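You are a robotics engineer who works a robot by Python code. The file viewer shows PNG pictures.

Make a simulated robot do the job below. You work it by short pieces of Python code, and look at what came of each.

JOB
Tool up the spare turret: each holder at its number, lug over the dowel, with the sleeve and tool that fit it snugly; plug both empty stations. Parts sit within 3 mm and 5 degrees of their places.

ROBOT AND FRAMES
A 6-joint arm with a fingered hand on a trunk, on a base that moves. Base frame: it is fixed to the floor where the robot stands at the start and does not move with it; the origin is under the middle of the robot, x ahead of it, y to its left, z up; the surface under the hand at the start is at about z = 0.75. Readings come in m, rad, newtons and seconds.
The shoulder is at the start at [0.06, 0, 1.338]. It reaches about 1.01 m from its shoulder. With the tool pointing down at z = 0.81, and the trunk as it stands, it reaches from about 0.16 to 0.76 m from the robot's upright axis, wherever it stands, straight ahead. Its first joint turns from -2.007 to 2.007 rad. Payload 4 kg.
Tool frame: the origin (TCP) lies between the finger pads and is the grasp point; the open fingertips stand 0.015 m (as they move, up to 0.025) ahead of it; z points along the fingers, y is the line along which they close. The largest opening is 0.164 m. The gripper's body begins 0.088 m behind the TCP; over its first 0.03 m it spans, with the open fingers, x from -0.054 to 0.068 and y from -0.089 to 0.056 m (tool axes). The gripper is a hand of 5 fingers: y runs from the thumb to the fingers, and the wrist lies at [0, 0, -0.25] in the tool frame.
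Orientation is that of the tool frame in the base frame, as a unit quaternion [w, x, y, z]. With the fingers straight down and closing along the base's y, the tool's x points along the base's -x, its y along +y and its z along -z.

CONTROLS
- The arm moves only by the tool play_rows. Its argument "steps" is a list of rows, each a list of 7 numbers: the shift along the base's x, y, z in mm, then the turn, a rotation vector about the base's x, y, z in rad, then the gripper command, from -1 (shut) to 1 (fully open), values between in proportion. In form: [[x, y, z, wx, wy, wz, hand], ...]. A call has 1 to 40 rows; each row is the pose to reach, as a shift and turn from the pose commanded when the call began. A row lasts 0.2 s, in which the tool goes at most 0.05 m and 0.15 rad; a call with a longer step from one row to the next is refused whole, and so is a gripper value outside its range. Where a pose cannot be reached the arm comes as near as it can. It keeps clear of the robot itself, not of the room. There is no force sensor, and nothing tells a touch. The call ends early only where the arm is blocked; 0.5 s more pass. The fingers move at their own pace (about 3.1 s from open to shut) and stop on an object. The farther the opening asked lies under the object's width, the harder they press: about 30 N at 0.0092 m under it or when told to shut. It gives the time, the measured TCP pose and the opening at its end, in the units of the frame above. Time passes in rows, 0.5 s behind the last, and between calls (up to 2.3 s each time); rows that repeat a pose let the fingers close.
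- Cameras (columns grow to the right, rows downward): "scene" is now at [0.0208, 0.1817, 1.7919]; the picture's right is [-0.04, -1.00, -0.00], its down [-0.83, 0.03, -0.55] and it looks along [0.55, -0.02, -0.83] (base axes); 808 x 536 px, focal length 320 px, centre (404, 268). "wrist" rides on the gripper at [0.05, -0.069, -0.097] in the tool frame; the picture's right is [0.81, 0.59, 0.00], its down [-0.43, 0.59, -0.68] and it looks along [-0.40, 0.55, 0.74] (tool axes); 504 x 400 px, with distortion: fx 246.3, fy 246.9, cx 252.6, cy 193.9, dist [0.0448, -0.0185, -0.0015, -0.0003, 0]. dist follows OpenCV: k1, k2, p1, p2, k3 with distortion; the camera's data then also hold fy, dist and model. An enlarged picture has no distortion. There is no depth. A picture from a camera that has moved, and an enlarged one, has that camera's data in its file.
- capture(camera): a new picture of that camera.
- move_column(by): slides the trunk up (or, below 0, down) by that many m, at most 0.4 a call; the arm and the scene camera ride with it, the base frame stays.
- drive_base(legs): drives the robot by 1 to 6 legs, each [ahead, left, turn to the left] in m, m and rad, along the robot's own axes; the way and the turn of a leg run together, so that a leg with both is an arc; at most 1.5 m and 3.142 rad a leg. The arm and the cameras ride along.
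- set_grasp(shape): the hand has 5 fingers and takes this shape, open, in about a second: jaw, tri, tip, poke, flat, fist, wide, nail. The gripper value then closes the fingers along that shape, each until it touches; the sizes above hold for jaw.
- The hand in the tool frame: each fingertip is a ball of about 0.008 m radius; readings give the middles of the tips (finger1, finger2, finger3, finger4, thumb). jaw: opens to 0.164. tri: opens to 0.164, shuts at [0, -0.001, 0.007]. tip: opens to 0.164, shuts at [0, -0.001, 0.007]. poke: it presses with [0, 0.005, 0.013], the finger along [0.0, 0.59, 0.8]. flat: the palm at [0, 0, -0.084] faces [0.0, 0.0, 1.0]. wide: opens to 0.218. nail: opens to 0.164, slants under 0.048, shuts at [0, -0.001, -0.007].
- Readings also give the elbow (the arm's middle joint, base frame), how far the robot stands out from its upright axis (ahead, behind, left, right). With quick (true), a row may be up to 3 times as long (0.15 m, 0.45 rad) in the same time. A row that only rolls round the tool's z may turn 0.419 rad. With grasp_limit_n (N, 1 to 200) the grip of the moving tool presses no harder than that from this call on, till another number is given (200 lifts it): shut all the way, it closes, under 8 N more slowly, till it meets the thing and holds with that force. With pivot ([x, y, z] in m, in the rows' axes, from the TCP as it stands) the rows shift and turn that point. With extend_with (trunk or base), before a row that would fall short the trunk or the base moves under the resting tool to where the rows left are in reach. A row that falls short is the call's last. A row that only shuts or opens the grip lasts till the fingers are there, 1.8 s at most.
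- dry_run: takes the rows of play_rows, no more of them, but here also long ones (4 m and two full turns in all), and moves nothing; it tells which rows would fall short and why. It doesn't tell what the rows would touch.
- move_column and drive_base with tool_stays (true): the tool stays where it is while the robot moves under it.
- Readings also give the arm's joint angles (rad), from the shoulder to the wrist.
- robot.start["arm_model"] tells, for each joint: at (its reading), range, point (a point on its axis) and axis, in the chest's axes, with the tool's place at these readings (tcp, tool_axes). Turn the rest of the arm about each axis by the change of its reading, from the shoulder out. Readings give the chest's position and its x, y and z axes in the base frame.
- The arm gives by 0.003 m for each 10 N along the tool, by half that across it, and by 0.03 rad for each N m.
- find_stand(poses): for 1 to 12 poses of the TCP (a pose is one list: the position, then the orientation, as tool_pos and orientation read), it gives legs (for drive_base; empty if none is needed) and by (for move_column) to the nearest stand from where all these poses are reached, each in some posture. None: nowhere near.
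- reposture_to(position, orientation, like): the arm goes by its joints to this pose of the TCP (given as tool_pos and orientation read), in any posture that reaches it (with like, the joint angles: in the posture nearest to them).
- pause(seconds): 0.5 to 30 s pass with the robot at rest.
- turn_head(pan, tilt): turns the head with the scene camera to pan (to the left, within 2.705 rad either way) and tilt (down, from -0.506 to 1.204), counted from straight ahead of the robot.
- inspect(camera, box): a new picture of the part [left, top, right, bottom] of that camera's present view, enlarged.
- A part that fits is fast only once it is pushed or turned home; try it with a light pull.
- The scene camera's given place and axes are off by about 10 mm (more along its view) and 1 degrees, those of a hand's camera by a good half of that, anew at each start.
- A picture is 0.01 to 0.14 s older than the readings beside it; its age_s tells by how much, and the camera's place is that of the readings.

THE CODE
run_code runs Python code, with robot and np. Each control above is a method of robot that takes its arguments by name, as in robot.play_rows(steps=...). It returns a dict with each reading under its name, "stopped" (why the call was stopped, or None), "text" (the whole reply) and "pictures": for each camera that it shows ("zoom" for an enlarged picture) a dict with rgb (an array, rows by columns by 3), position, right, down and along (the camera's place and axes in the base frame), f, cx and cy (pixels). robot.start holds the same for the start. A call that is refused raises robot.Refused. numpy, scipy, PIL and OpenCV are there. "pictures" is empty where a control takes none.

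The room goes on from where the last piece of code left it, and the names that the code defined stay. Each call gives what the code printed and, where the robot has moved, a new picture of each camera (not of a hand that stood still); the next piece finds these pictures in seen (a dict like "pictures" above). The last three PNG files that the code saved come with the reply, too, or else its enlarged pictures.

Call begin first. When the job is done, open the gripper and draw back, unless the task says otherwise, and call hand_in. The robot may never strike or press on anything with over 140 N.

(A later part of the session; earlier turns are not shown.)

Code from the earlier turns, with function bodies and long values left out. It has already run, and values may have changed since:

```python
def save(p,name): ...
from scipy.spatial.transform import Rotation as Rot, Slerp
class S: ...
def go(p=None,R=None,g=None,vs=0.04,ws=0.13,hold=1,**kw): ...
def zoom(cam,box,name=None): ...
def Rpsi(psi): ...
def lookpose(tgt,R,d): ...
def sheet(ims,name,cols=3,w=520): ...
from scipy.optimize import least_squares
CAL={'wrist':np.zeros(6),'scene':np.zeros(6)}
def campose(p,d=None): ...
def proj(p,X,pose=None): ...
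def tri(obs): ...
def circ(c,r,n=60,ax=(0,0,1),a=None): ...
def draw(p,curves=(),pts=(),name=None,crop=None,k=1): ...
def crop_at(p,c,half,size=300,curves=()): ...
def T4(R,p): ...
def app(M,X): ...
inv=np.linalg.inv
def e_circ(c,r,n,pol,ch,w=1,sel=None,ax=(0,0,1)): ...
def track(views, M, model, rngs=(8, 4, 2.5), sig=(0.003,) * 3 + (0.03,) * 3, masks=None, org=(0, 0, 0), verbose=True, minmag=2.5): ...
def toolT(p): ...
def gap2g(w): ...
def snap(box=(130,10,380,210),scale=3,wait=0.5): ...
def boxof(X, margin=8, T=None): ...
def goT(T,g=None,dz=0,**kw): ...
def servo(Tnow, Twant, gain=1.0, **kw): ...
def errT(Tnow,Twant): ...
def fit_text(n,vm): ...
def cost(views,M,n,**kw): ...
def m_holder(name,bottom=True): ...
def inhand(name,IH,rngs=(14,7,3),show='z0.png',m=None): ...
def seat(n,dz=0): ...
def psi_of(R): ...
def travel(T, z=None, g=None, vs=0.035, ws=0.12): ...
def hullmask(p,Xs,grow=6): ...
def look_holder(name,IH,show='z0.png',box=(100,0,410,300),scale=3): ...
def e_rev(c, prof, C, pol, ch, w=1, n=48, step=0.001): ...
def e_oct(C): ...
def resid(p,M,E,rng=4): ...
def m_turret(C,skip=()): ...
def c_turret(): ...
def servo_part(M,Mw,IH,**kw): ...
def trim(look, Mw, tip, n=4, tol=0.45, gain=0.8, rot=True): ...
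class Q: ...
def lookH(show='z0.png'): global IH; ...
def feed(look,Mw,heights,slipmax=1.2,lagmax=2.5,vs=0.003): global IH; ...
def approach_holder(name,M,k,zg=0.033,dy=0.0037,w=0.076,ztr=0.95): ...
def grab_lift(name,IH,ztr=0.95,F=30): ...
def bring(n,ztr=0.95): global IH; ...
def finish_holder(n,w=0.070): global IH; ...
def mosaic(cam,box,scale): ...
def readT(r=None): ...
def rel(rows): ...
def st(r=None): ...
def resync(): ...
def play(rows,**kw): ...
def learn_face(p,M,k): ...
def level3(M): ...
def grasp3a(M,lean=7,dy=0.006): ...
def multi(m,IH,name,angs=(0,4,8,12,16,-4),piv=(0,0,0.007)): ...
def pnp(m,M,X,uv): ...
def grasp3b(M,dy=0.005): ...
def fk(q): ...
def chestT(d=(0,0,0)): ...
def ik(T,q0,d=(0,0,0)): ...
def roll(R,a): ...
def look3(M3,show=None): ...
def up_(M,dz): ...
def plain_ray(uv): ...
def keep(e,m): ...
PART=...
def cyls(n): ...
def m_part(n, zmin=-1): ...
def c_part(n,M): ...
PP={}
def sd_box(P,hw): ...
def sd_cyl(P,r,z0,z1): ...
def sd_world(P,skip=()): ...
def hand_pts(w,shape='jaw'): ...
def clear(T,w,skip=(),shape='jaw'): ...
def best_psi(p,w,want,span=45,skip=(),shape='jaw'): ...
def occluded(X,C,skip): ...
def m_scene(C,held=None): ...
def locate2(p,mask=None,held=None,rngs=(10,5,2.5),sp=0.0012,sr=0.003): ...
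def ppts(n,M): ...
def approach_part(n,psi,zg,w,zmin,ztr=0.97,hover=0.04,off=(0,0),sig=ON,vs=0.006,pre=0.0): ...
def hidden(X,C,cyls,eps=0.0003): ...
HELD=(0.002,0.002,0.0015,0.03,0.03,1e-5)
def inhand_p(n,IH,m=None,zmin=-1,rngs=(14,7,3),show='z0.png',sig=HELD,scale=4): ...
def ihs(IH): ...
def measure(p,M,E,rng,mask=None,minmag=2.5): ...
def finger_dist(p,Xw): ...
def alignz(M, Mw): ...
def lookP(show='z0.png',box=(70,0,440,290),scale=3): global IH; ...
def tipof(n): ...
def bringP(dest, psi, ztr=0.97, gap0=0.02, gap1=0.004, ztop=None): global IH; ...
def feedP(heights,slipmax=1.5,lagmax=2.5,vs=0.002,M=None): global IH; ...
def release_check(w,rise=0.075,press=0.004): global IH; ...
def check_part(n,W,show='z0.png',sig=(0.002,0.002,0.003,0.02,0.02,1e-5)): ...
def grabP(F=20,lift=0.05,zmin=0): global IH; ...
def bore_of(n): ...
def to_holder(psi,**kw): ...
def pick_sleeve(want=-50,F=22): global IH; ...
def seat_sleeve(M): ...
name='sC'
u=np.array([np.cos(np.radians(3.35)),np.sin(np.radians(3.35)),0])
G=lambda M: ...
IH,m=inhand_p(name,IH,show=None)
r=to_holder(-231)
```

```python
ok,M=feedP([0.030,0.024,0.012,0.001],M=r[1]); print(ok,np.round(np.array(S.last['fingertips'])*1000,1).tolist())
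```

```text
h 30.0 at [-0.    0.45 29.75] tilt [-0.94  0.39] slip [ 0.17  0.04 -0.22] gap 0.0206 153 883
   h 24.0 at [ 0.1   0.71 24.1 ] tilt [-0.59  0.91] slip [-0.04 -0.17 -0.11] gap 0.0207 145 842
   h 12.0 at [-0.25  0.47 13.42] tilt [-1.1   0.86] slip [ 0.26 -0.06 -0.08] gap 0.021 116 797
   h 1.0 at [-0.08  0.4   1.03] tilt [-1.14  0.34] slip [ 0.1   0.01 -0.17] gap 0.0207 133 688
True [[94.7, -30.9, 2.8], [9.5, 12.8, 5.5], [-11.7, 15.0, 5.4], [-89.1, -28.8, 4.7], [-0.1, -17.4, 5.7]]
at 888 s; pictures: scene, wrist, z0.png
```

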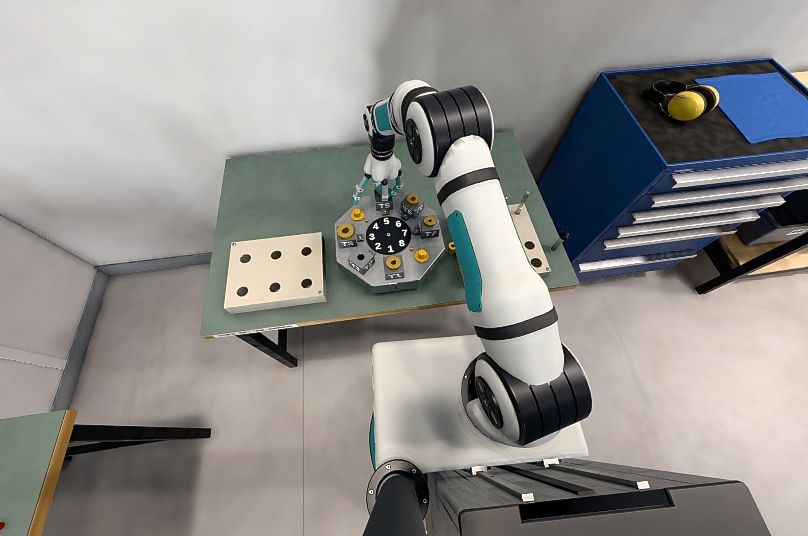

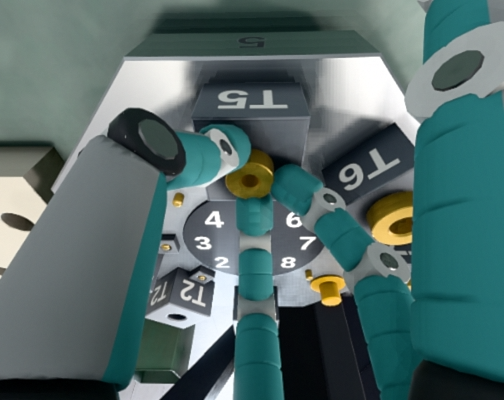

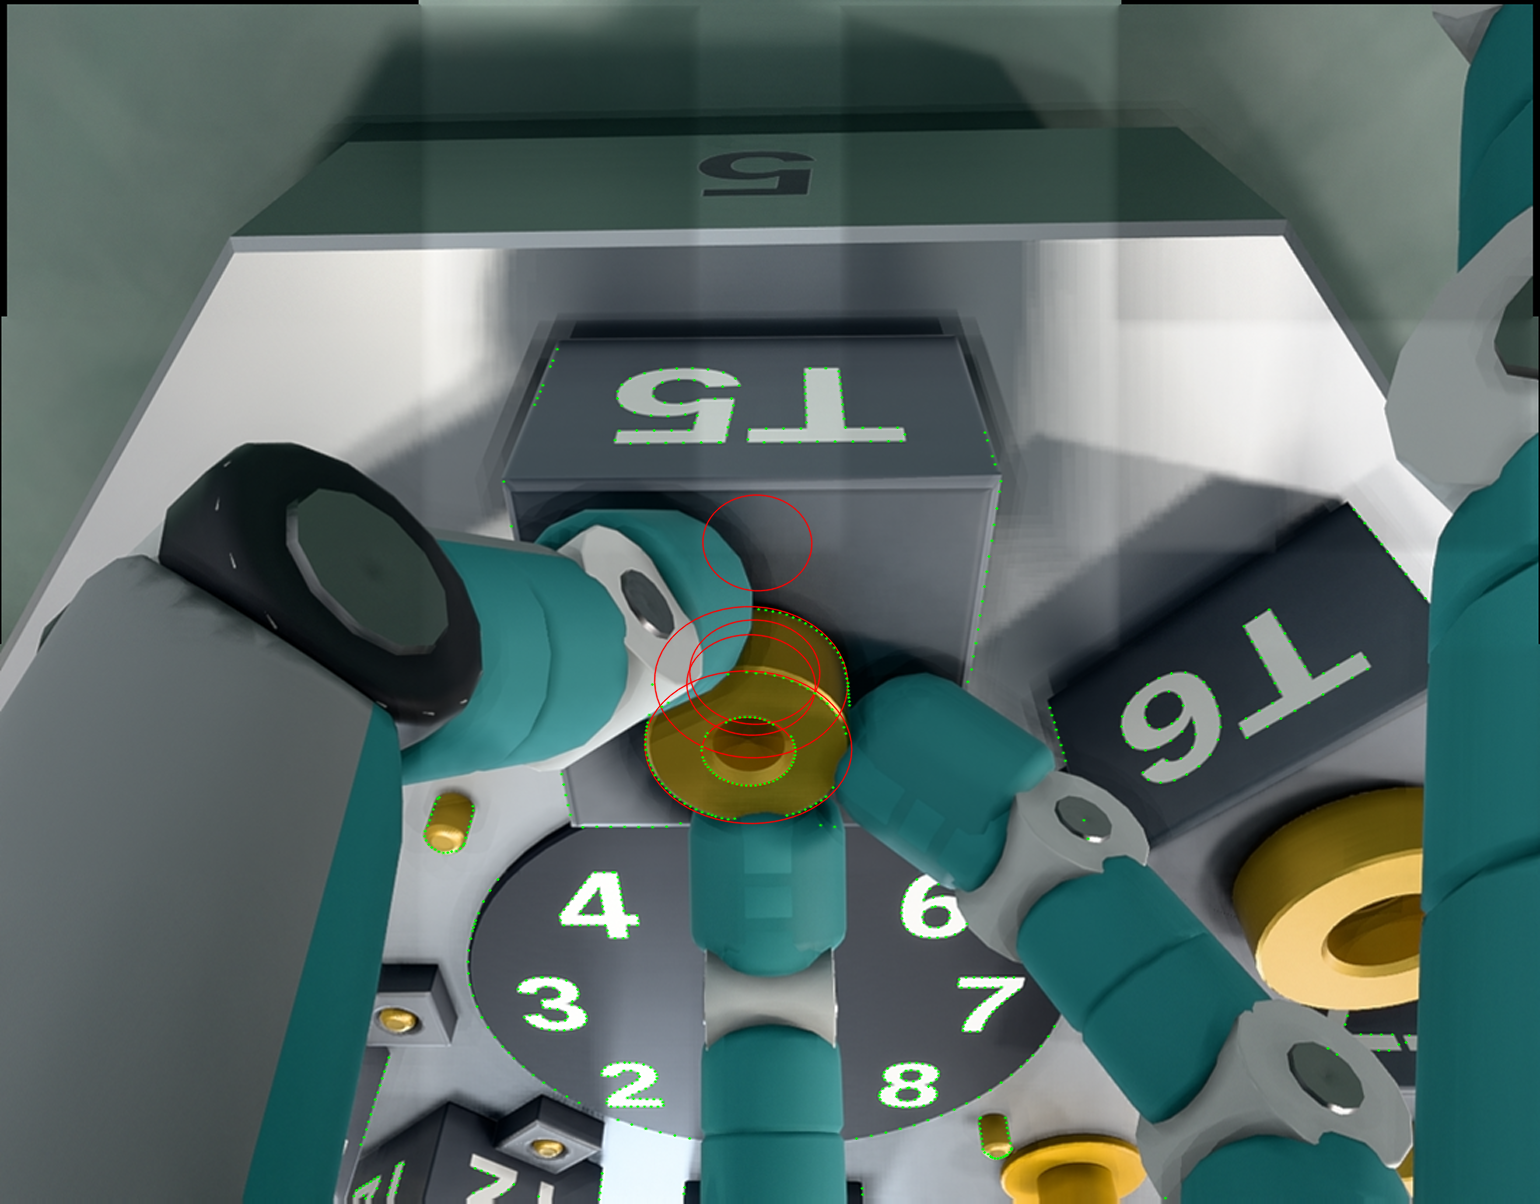

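```python
release_check(0.034,press=0.003)
```

```text
pressed [0.1  0.43 0.85] origin [-1.35  0.69 14.9 ] tilt [-3.09  1.36]
   released [-0.77 -0.4  -1.12] tilt [0.28 0.18] 154
at 895 s; pictures: scene, wrist, z0.png
```

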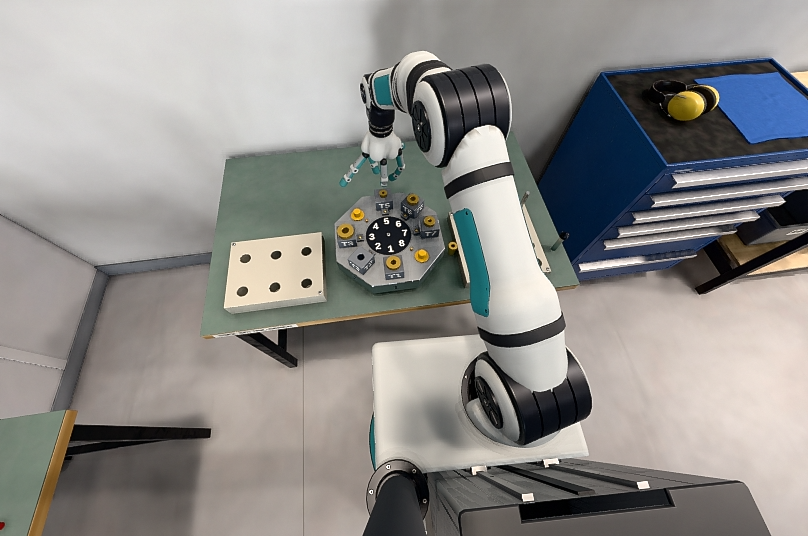

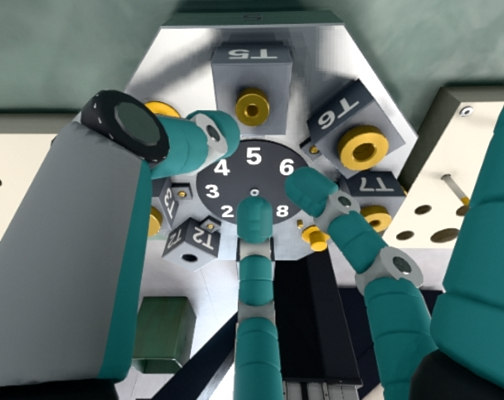

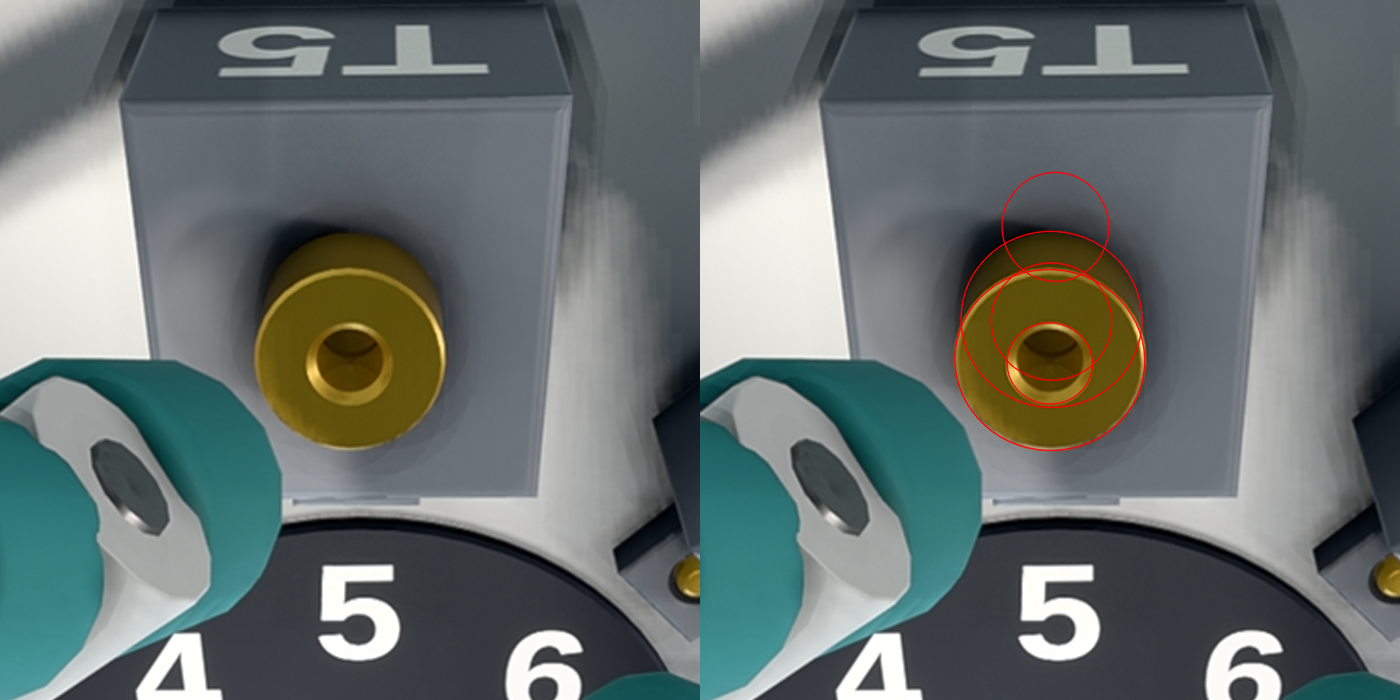

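```python
for k in ('sA','sC','sD','sE','sF'): PP[k]=T4(np.eye(3),bore_of(PART[k]['to']))
go(np.r_[S.p[:2],1.02],vs=0.02)
r=robot.set_grasp(shape='jaw'); S.last=r; S.g=1.0; print(r['finger_gap'])
tgt=np.array([0.635,-0.31,0.83]); TV=[]
for psi in (-141,-51):
    R=Rpsi(psi); p=lookpose(tgt,R,0.30); print(p)
    travel(T4(R,p),z=max(1.0,S.p[2]),g=1.0); go(p,R,vs=0.02)
    m=snap((100,70,420,330),4); TV.append(m); save(m,'z%d.png'%(len(TV)-1))
```

```text
0.1545
[ 0.6288 -0.1924  0.954 ]
[ 0.5174 -0.3162  0.954 ]
at 908 s; pictures: scene, wrist, z0.png, z1.png
```

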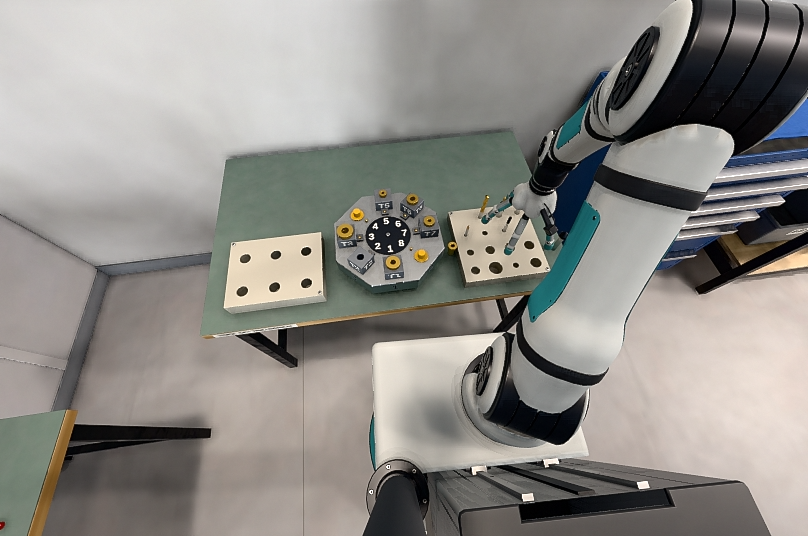

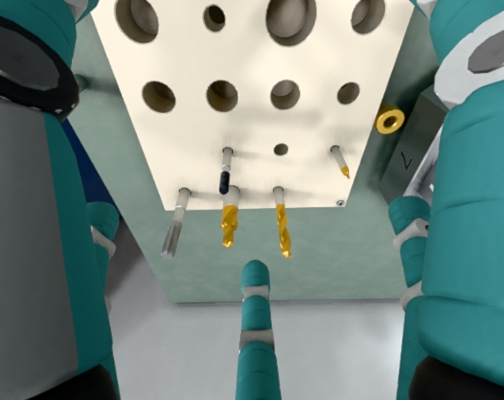

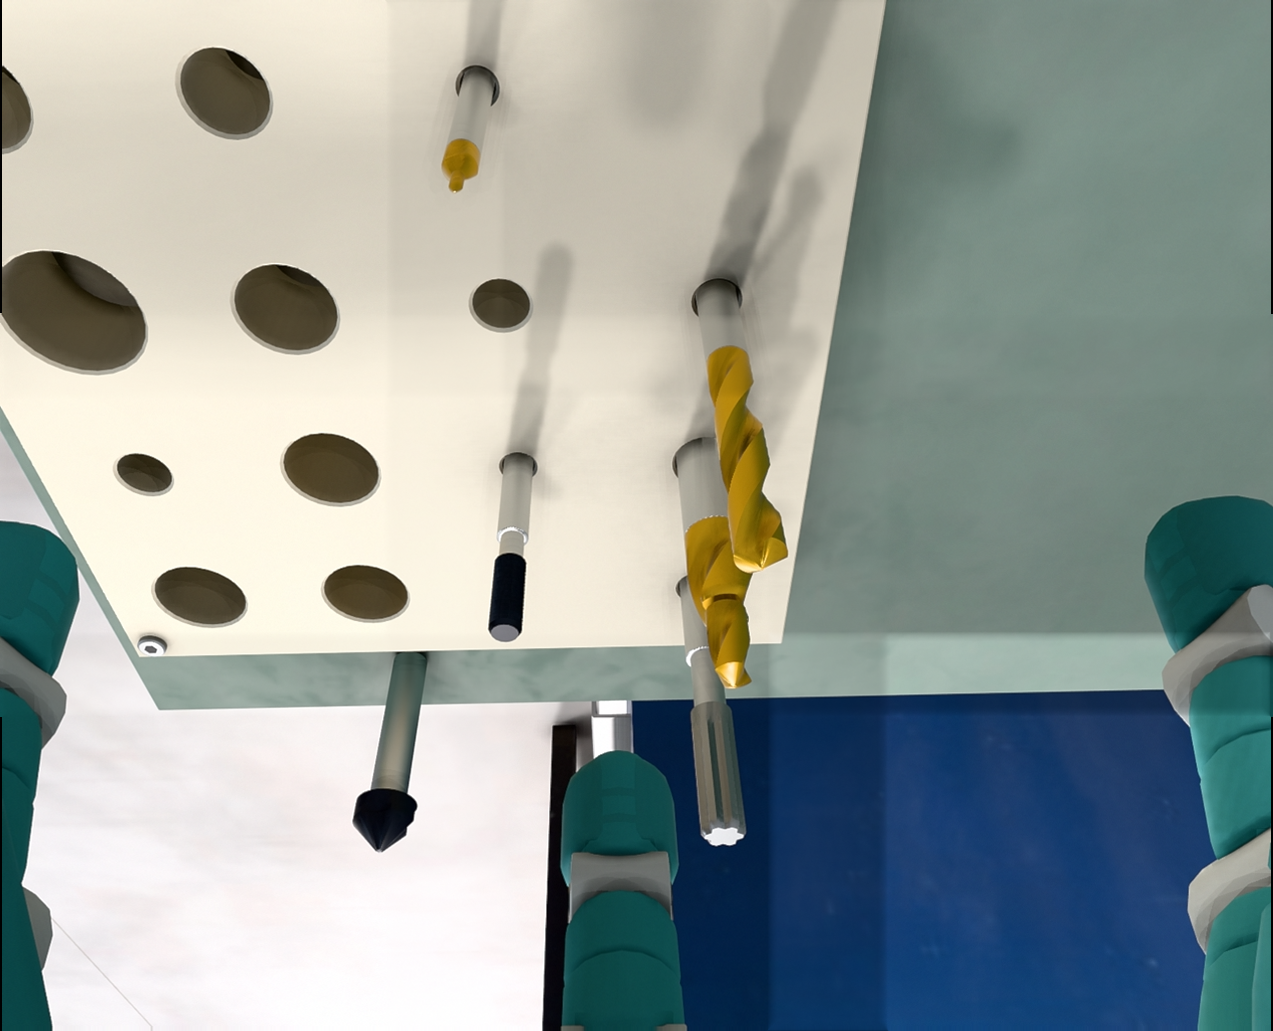

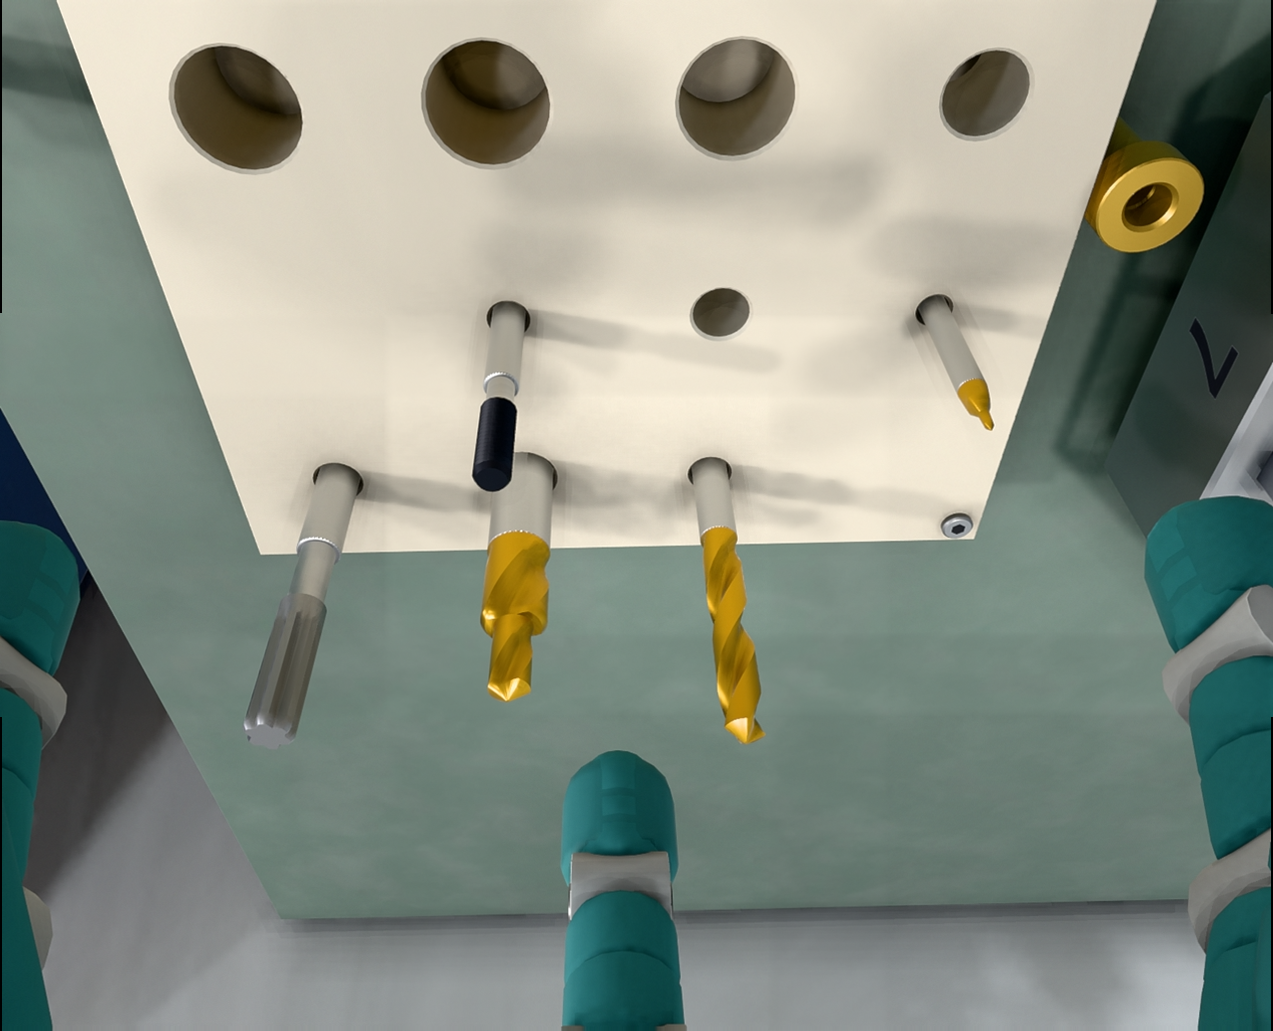

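```python
pts={'t1tip':((456,189),(990,427)),'t2top':((505,632),(491,477)),'t3tip':((762,569),(746,741)),'t4tip':((733,686),(508,699)),'t5top':((722,836),(269,736)),
 't2sh':((512,538),(502,385)),'t5sh':((699,658),(319,551)),'t1sh':((461,153),(973,390)),'t3sh':((728,362),(719,539)),'t4sh':((715,536),(519,551)),
 't1h':((477,86),(934,309)),'t2h':((518,465),(508,317)),'t3h':((717,297),(710,472)),'t4h':((702,459),(526,474))}
for k,(a,b) in pts.items():
    X,e=tri([(TV[0],np.array(a,float)),(TV[1],np.array(b,float))]); print(k,np.round(X,4),np.round(e,1))
```

```text
t1tip [ 0.598  -0.2127  0.8477] [3.5 2.9]
t2top [ 0.6055 -0.34    0.8632] [2.7 3.1]
t3tip [ 0.6651 -0.2727  0.8988] [4.  3.3]
t4tip [ 0.6686 -0.336   0.8838] [2.4 2.3]
t5top [ 0.6723 -0.399   0.8939] [1.9 2.2]
t2sh [ 0.6052 -0.3397  0.8258] [2.7 3.1]
t5sh [ 0.6707 -0.3987  0.8268] [0.6 0.7]
t1sh [ 0.5977 -0.2123  0.8318] [1.7 1.4]
t3sh [ 0.6655 -0.2722  0.8236] [2.2 1.8]
t4sh [ 0.6689 -0.3358  0.8272] [1.8 1.8]
t1h [ 0.5978 -0.2125  0.7917] [2.2 1.8]
t2h [ 0.6054 -0.3399  0.7912] [1.7 1.9]
t3h [ 0.6655 -0.2721  0.7911] [1.7 1.4]
t4h [ 0.6678 -0.3351  0.7916] [1.2 1.2]
at 908 s; pictures: none, as the robot has not moved
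```

```python
Z0=0.7615
SH={'t1':0.8318,'t2':0.8258,'t3':0.8236,'t4':0.8272,'t5':0.8268}
XY={'t1':(0.5978,-0.2125),'t2':(0.6054,-0.3399),'t3':(0.6654,-0.2723),'t4':(0.6684,-0.3356),'t5':(0.6712,-0.3988)}
for k in SH: PART[k]['Ls']=SH[k]-Z0; PP[k]=T4(np.eye(3),[*XY[k],Z0])
PART['t6']['Ls']=0.068
PART['t2']['head']=(0.005,0.8365-Z0,0.8625-Z0)
_m_part0=m_part; _c_part0=c_part
def m_tool(n,zmin=-1):
    d=PART[n]; r=d['r']; Ls=d['Ls']; ch=d.get('ch',0.0008)
    def f(C):
        near=lambda X,O:((C-X)*O).sum(1)/np.linalg.norm(C-X,axis=1)>0.08
        e=e_rev([0,0,0],[(r-ch,0),(r,ch),(r,Ls)],C,0,'c',1,n=72,step=0.0006); E=[keep(e,e[0][:,2]<Ls-0.002)]
        if n!='t6': E.append(e_circ([0,0,Ls-0.0003],r,72,0,'c',0.7,near))
        if 'head' in d:
            rh,z0,z1=d['head']; e=e_rev([0,0,0],[(rh-0.0005,z0),(rh,z0+0.001),(rh,z1-0.002),(rh-0.001,z1)],C,0,'c',0.5,n=48,step=0.001); E.append(e)
        cy=cyls(n) if n=='t6' else []
        return [keep(e,(~hidden(e[0],C,cy) if cy else True)&(e[0][:,2]>=zmin-1e-4)) for e in E]
    return f
def m_part(n,zmin=-1): return m_tool(n,zmin) if n[0]=='t' else _m_part0(n,zmin)
def c_part(n,M):
    c=_c_part0(n,M)
    if n[0]=='t': c.append(app(M,circ([0,0,PART[n]['Ls']],PART[n]['r'])))
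    return c
ims=[]
for k in ('t1','t2','t3','t4','t5'):
    M=track(TV,PP[k],m_part(k,0.034),(10,5,3),sig=(0.002,0.002,0.001,0.03,0.03,1e-5),org=(0,0,0.03))
    for v in TV: ims.append(draw(crop_at(v,app(M,[0,0,0.065]),0.04,400),c_part(k,M)))
sheet(ims,'z0.png',4,400)
sB=PP['sB'][:3,3]
for gh in (0.060,0.070,0.080,0.085,0.090):
    a=[(round(min(clear(T4(Rpsi(ps),[*(sB[:2]-u[:2]*s),0.7575+gh+0.007]),0.008,skip=['sB','t2'])[0] for s in (0,0.02,0.05))*1000,1),ps) for ps in range(-150,31,6)]
    b=[(round(clear(T4(Rpsi(ps),[*XY['t2'],Z0+gh+0.007]),0.022,skip=['t2'])[0]*1000,1),ps) for ps in range(-150,31,6)]
    print(gh,'channel',[(float(x),y) for x,y in sorted(a)[::-1][:6]],'rack',[(float(x),y) for x,y in sorted(b)[::-1][:6]])
```

```text
fit n 254 inl 233 med 0.14 d [ 0.98  1.14 -0.68] [ 0.44 -0.47  0.  ] sd [0.19 0.21 0.39] [0.48 0.44 0.  ]
  fit n 429 inl 381 med 0.26 d [0.45 0.36 0.78] [ 0.12 -0.13 -0.  ] sd [0.12 0.12 0.24] [0.21 0.22 0.  ]
  fit n 218 inl 171 med 0.29 d [0.26 0.45 0.52] [ 0.55 -0.77  0.  ] sd [0.22 0.2  0.33] [0.52 0.61 0.  ]
  fit n 195 inl 167 med 0.20 d [ 0.72 -0.29  0.01] [-0.16  0.81  0.  ] sd [0.24 0.22 0.37] [0.5  0.62 0.  ]
  fit n 186 inl 162 med 0.21 d [ 1.9  -0.87 -0.46] [-0.19  0.16  0.  ] sd [0.27 0.23 0.38] [0.61 0.73 0.  ]
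0.06 channel [(7.5, -12), (7.5, -84), (7.0, -18), (7.0, -90), (6.6, -24), (6.6, -96)] rack [(13.2, -12), (13.2, -84), (11.6, -18), (11.6, -90), (7.8, -6), (7.8, -78)]
0.07 channel [(12.1, -18), (12.1, -90), (11.8, -24), (11.8, -96), (11.1, -30), (11.1, -102)] rack [(13.2, -12), (13.2, -84), (11.6, -18), (11.6, -90), (7.8, -6), (7.8, -78)]
0.08 channel [(17.1, -18), (17.1, -90), (16.9, -24), (16.9, -96), (14.6, -12), (14.6, -84)] rack [(14.0, -12), (14.0, -84), (12.5, -18), (12.5, -90), (9.1, -6), (9.1, -78)]
0.085 channel [(19.6, -18), (19.6, -90), (19.0, -24), (19.0, -96), (17.0, -12), (17.0, -84)] rack [(14.9, -12), (14.9, -84), (13.5, -18), (13.5, -90), (10.4, -6), (10.4, -78)]
0.09 channel [(21.7, -18), (21.7, -90), (20.8, -24), (20.8, -96), (19.3, -12), (19.3, -84)] rack [(16.1, -12), (16.1, -84), (14.9, -18), (14.9, -90), (12.1, -6), (12.1, -78)]
at 908 s; pictures: z0.png
```

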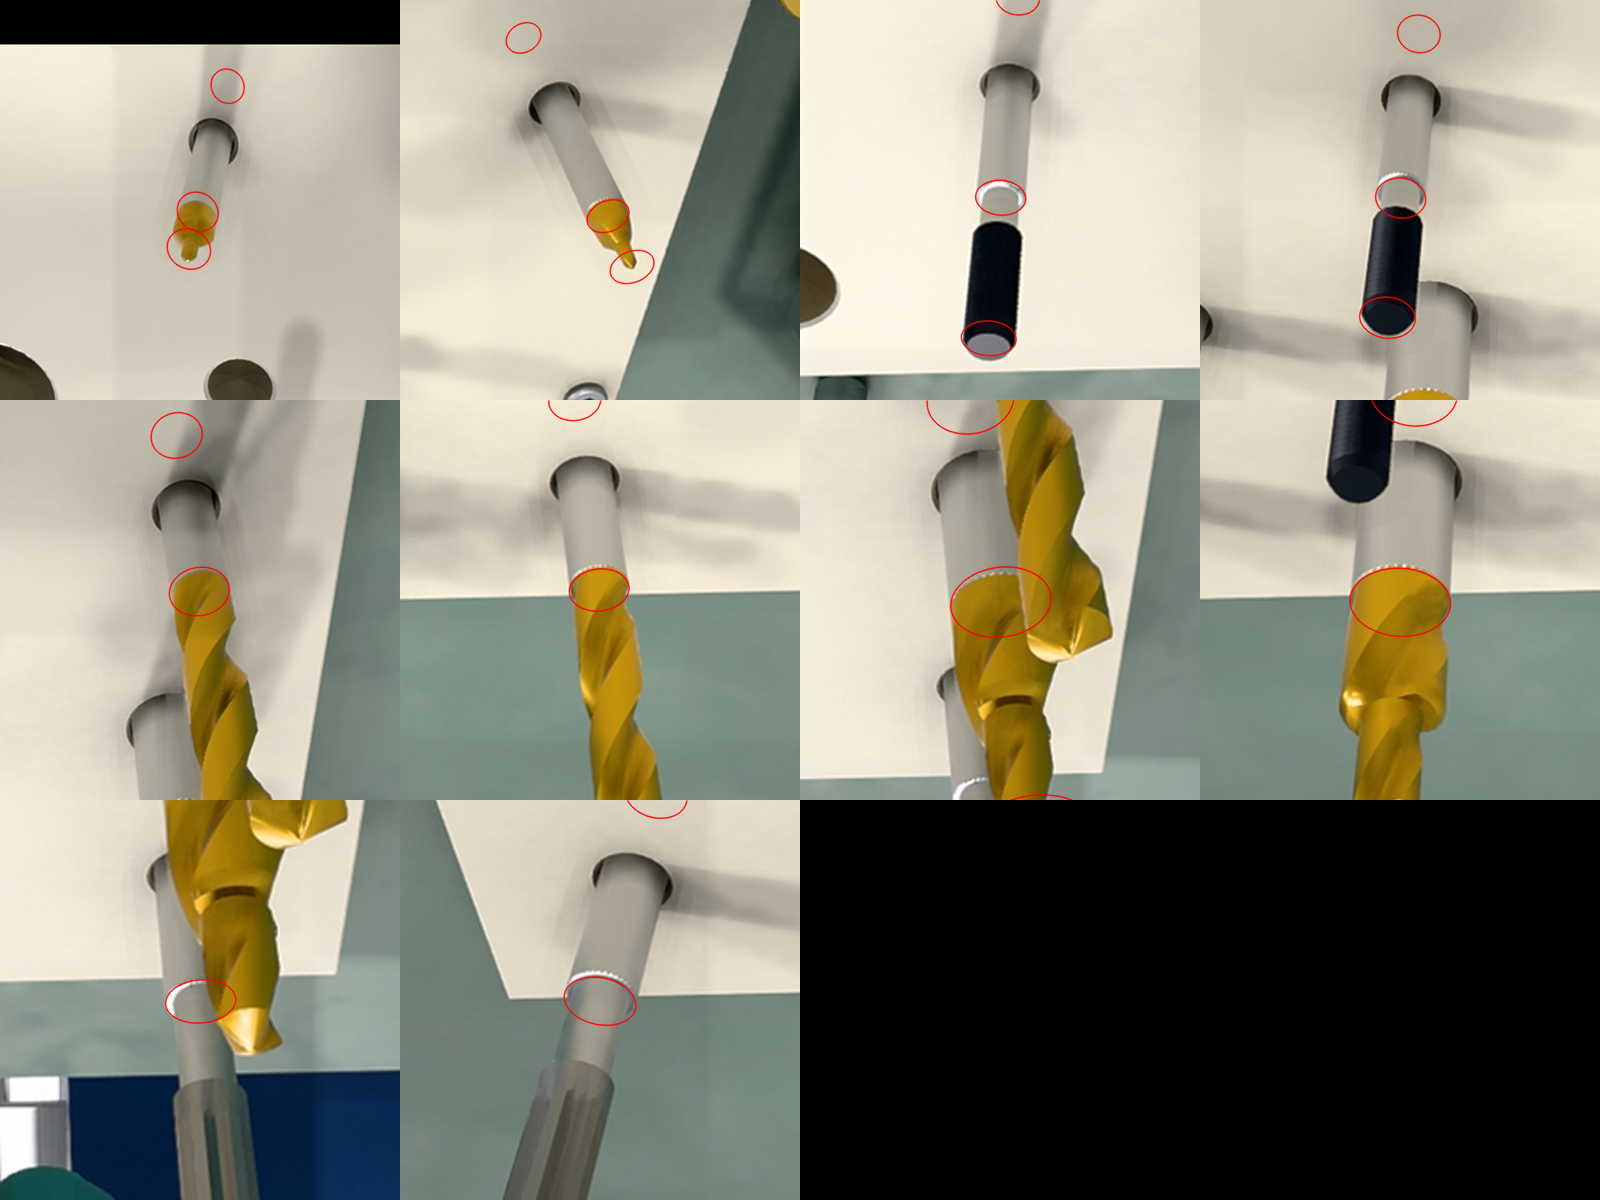

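```python
TSIG=(0.002,0.002,0.0005,0.006,0.006,1e-5)
def look_tool(n,M,zmin,show='z0.png',rngs=(18,9,4,3),sig=TSIG,org=(0,0,0.06)):
    m=snap(boxof(ppts(n,M),14),4); M=track(m,M,m_part(n,zmin),rngs,sig=sig,org=org)
    if show: draw(m,c_part(n,M),S.ms[0][1][S.inl],show,k=1.5)
    return M,m
def approach_tool(n,psi,gh,w,zmin=0.033,ztr=1.0):
    M=PP[n]; G=lambda M:T4(Rpsi(psi),app(M,[0,0,gh])+[0,0,0.007]); print('  clear',clear(G(M),w,skip=[n]))
    travel(G(M),z=ztr,g=gap2g(w))
    if S.stopped: return
    go(hold=3); hover=PART[n]['Lt']-gh+0.016; goT(G(M),dz=hover,vs=0.015)
    if S.stopped: return
    M,m=look_tool(n,M,zmin,'z1.png'); print('  hover err',errT(toolT(m),G(M)))
    if S.inl.sum()<50: print('weak fit'); return
    servo(toolT(m),up_(G(M),hover)); go(S.p-[0,0,hover],vs=0.006)
    for i in range(3):
        M,m=look_tool(n,M,zmin,rngs=(14,7,3)); e=errT(toolT(m),G(M))[0]; print('  err',e,np.round(M[:3,3],4))
        if np.hypot(*e[:2])<0.7 or i==2: break
        go(S.p-e/1000*[0.7,0.7,0.3])
    return inv(toolT(m))@M
name='t2'; IH=approach_tool(name,-84,0.083,0.026); print(ihs(IH),np.round(np.array(S.last['fingertips'])*1000,1).tolist())
```

```text
clear (np.float64(0.01421907707321725), 't4')
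  fit n 164 inl 139 med 0.18 d [ 0.48 -2.51 -0.06] [-0.01 -0.08 -0.  ] sd [0.25 0.14 0.44] [0.18 0.26 0.  ]
  hover err (array([-1.59,  1.45, 33.99]), array([-0.11,  0.09,  0.02]))
  fit n 136 inl 129 med 0.27 d [ 0.26  1.26 -0.18] [-0.09  0.03  0.  ] sd [0.26 0.15 0.38] [0.17 0.26 0.  ]
  err [ 0.62 -1.29 -0.49] [ 0.6062 -0.3413  0.7613]
  fit n 158 inl 148 med 0.16 d [ 1.26 -0.3   0.16] [ 0.17  0.02 -0.  ] sd [0.27 0.15 0.38] [0.17 0.26 0.  ]
  err [ 0.22 -0.01  0.15] [ 0.6074 -0.3414  0.7614]
origin [ 0.26  0.04 90.15] tilt [-0.15 -0.17] [[19.9, -5.7, 5.3], [12.1, 16.1, 5.9], [-12.2, 17.4, 5.9], [-19.9, -6.0, 6.1], [-0.7, -21.0, 7.4]]
at 918 s; pictures: scene, wrist, z1.png, z0.png
```

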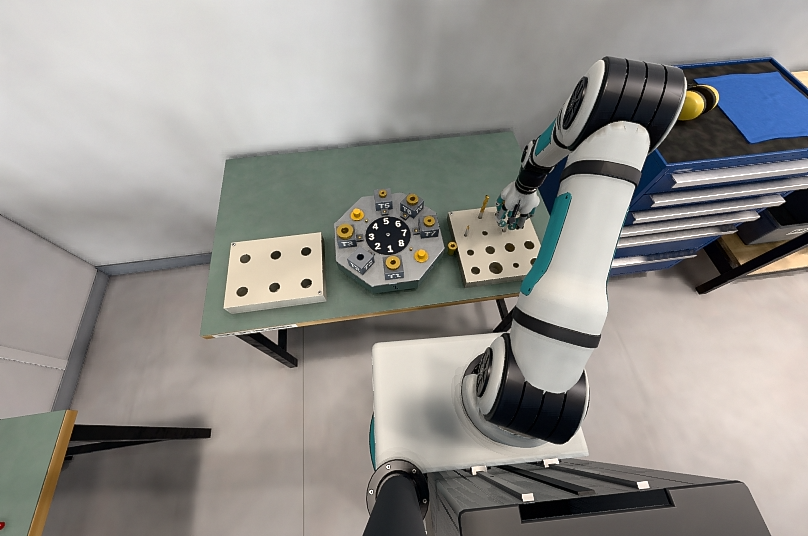

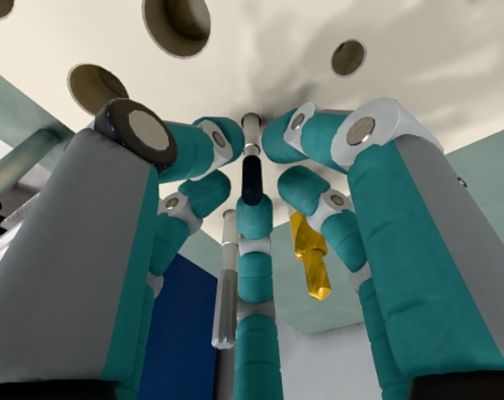

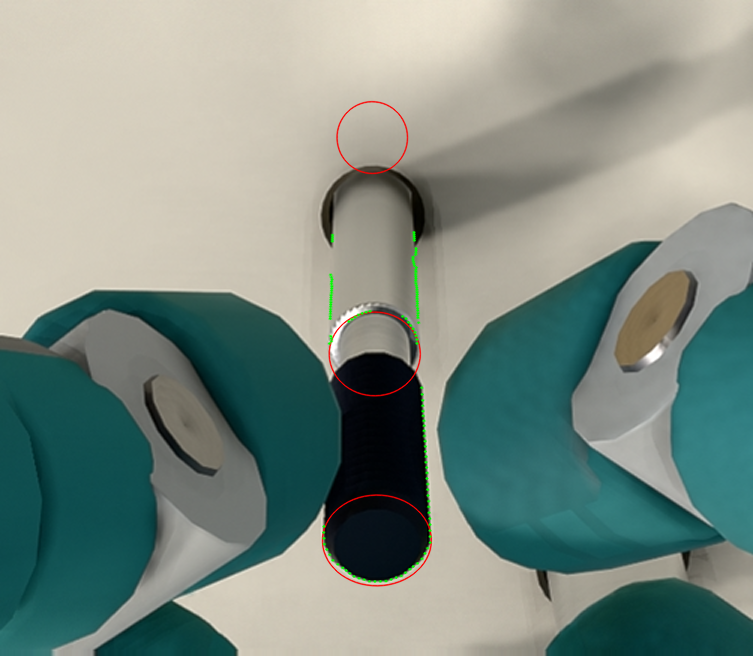

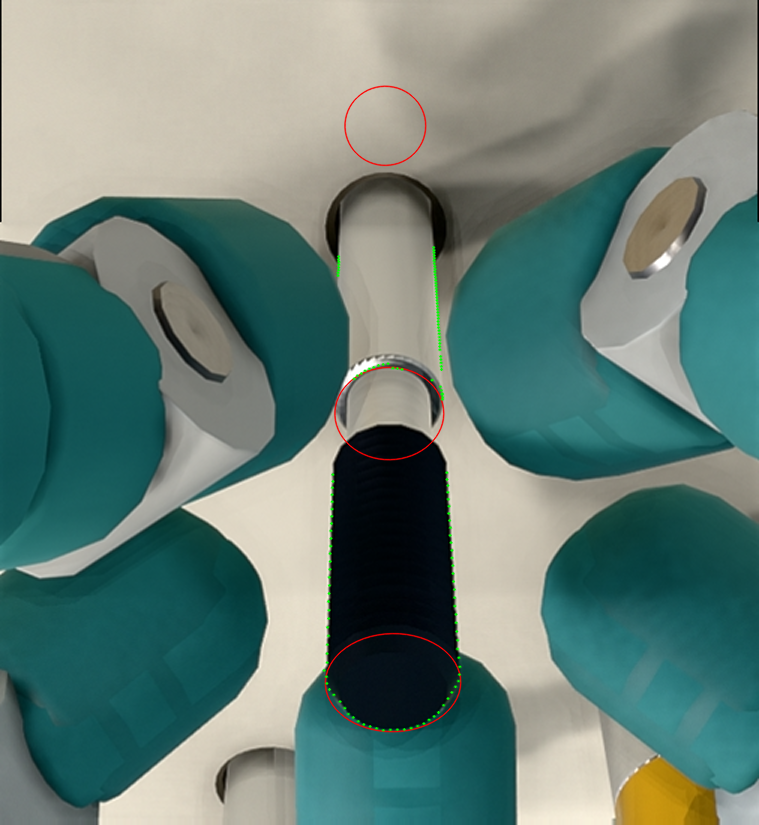

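```python
go(g=-1,hold=2,grasp_limit_n=30); print(S.last['finger_gap'],np.round(np.array(S.last['fingertips'])*1000,1).tolist())
go(S.p+[0,0,0.012],vs=0.003); go(S.p+[0,0,0.043],vs=0.006)
print(S.last['finger_gap'],np.round(np.array(S.last['fingertips'])*1000,1).tolist())
m=snap((200,70,310,230),6); M=toolT(m)@IH; draw(m,c_part(name,M),name='z0.png')
uv=proj(seen['scene'],S.p-[0,0,0.04])[0]; sp=zoom('scene',(uv[0]-60,uv[1]-40,uv[0]+60,uv[1]+40)); draw(sp,c_part(name,M),name='z1.png',k=1.5)
```

```text
0.0047 [[8.5, -2.2, 6.3], [5.5, 8.1, 6.1], [-5.9, 7.1, 6.4], [-8.3, -2.4, 5.6], [-0.5, -7.6, 5.0]]
0.0048 [[8.5, -2.2, 6.3], [5.5, 8.1, 6.1], [-6.3, 7.9, 6.1], [-8.3, -2.4, 5.6], [0.2, -7.9, 5.6]]
at 923 s; pictures: scene, wrist, z0.png, z1.png
```

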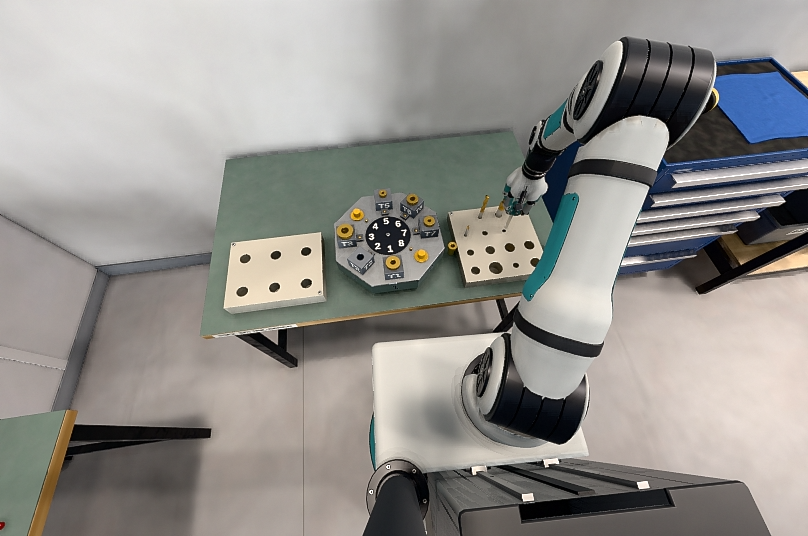

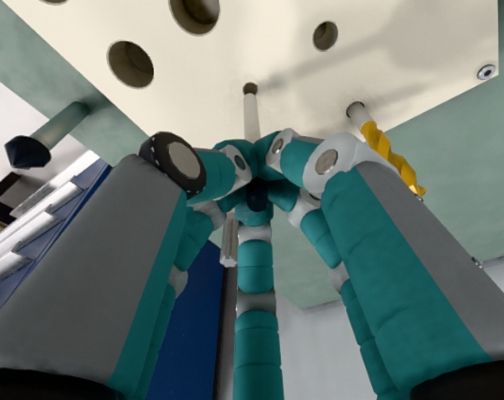

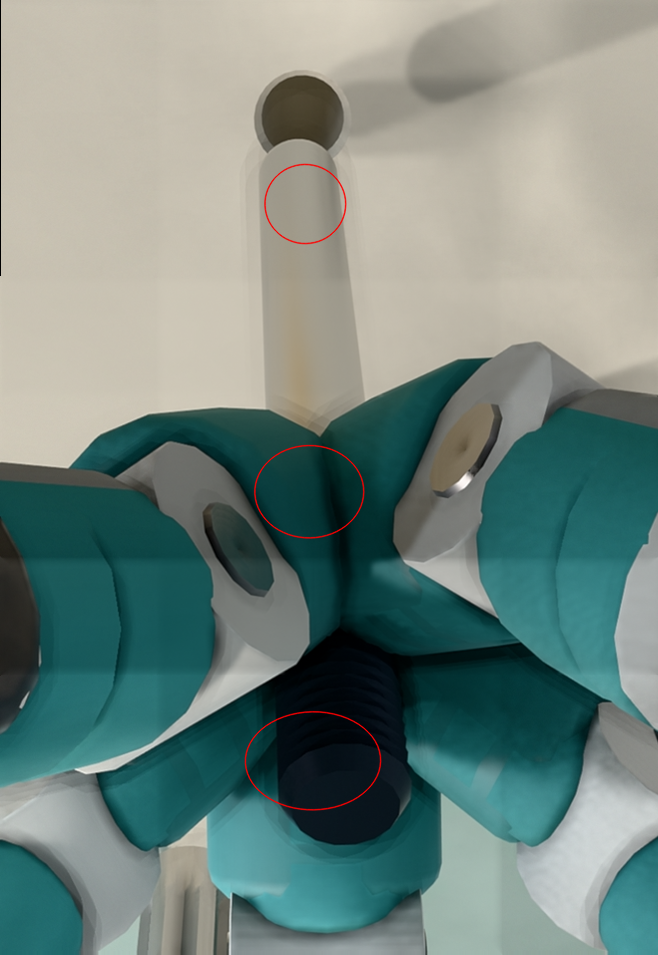

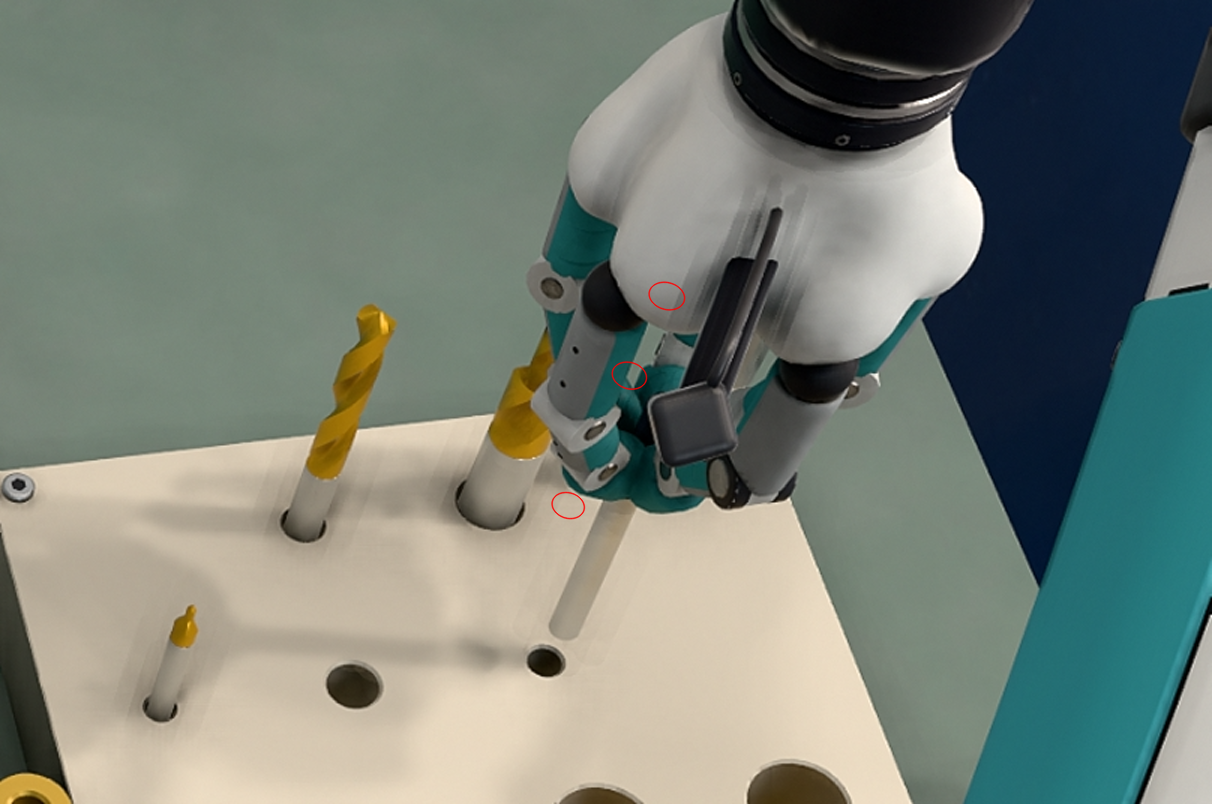

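```python
sp['cam']='scene'; sp['rgb']=np.asarray(sp['rgb'])
def m_rack(C,skip=()):
    E=[]
    for k in ('t1','t2','t3','t4','t5'):
        if k in skip: E.append(e_circ(np.r_[XY[k],0.7915],PART[k]['r']+0.0016,48,0,'c',1)); continue
        M=PP[k]
        for e in m_part(k,0.034)(app(inv(M),C)): E.append((app(M,e[0]),)+tuple(e[1:]))
    return E
def locate_rack(p,skip,rngs=(12,6,3),sp_=0.002,sr=0.006):
    p.pop('fix',None); C,Rc=campose(p); E=m_rack(C,skip)
    M=track(p,np.eye(4),lambda C:E,rngs,(sp_,)*3+(sr,)*3,None,org=C)
    Mi=inv(M); p['fix']=np.r_[app(Mi,C)-C,Rot.from_matrix(Mi[:3,:3]).as_rotvec()]
locate_rack(sp,['t2'],rngs=(6,3,1.5))
M=toolT(m)@IH
X,e=tri([(m,np.array([298.5,176.])),(sp,(np.array([565,629.])+0.5)/1.5-0.5)]); print(X,e,app(inv(toolT(m)),X))
draw(sp,c_part(name,M)+c_part('t1',PP['t1'])+c_part('t3',PP['t3'])+[circ(np.r_[XY['t2'],0.7915],0.0066),circ(X,0.005)],S.ms[0][1][S.inl],name='z1.png',k=1.5)
```

```text
fit n 164 inl 130 med 0.40 d [-0.14  0.4  -0.07] [ 0.19  0.07 -0.03] sd [1.93 1.88 1.92] [0.16 0.14 0.19]
[ 0.6221 -0.3589  0.7512] [39.705067247550296, 13.217497997450845] [-0.0179  0.0128  0.1546]
at 923 s; pictures: z1.png
```

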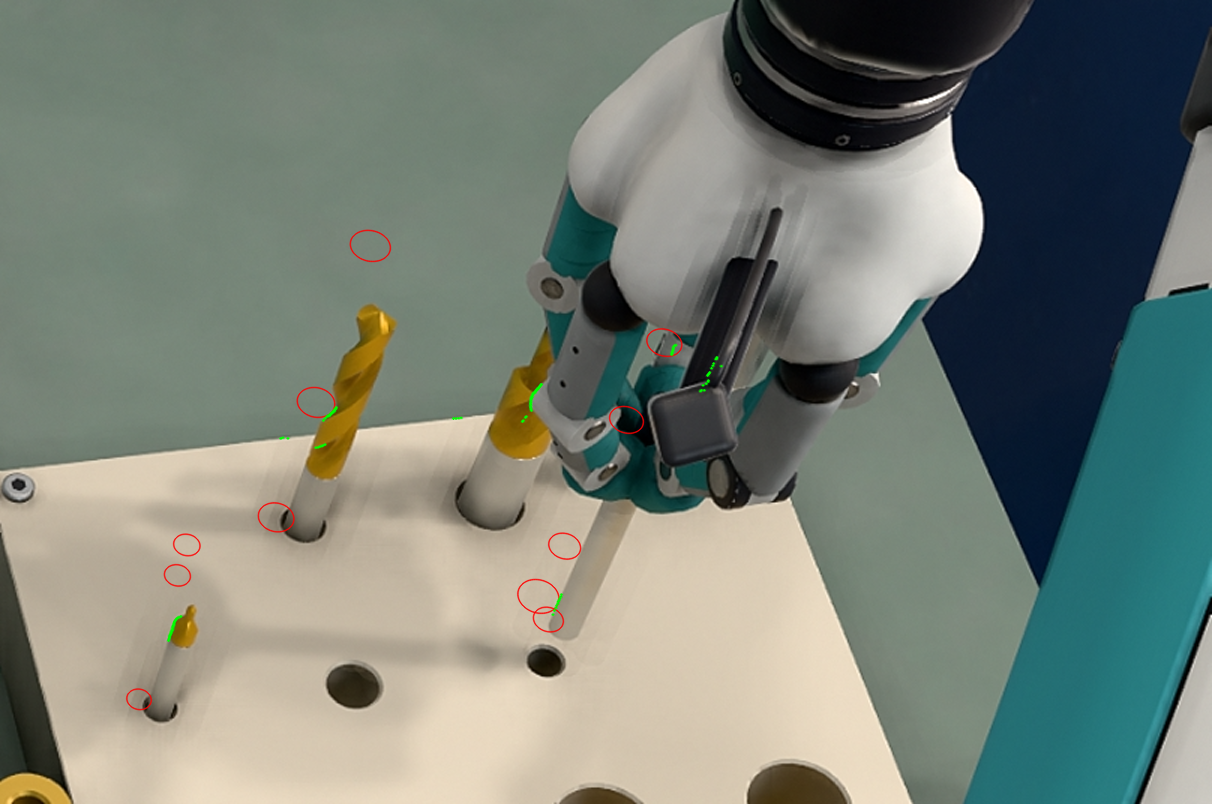

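```python
sp.pop('fix',None)
Xs=np.array([np.r_[XY['t2'],0.7915],[0.598,-0.2127,0.8477],[0.6651,-0.2727,0.8988],np.r_[XY['t1'],0.7915],np.r_[XY['t3'],0.7915],np.r_[XY['t4'],0.7915]])
uvs=(np.array([(546,661),(191,606),(371,306),(161,709),(303,524),(490,504)],float)+0.5)/1.5-0.5
def rs(x):
    d=CAL['scene']+x; return np.r_[(proj(sp,Xs,campose(sp,d))-uvs).ravel()/0.7,x/np.r_[[0.004]*3,[0.03]*3]]
s=least_squares(rs,np.zeros(6)); print(CAL['scene'],s.x,np.round(s.fun,1)); CALS0=CAL['scene'].copy(); CAL['scene']=CAL['scene']+s.x
X,e=tri([(m,np.array([298.5,176.])),(sp,(np.array([565,629.])+0.5)/1.5-0.5)]); print(X,e,app(inv(toolT(m)),X))
draw(sp,c_part(name,M)+c_part('t1',PP['t1'])+c_part('t3',PP['t3'])+[circ(np.r_[XY['t2'],0.7915],0.0066),circ(X,0.005)],name='z1.png',k=1.5)
```

```text
[0. 0. 0. 0. 0. 0.] [ 0.0132  0.0039  0.0031  0.0249 -0.0109 -0.0036] [ 0.6 -2.7 -0.3 -0.4  3.4  1.7 -0.7  0.9 -1.3  1.5 -1.7 -0.9  3.3  1.   0.8  0.8 -0.4 -0.1]
[ 0.6088 -0.3437  0.8024] [0.6080230188169544, 0.17044328830788713] [-0.0015  0.001   0.1035]
at 923 s; pictures: z1.png
```

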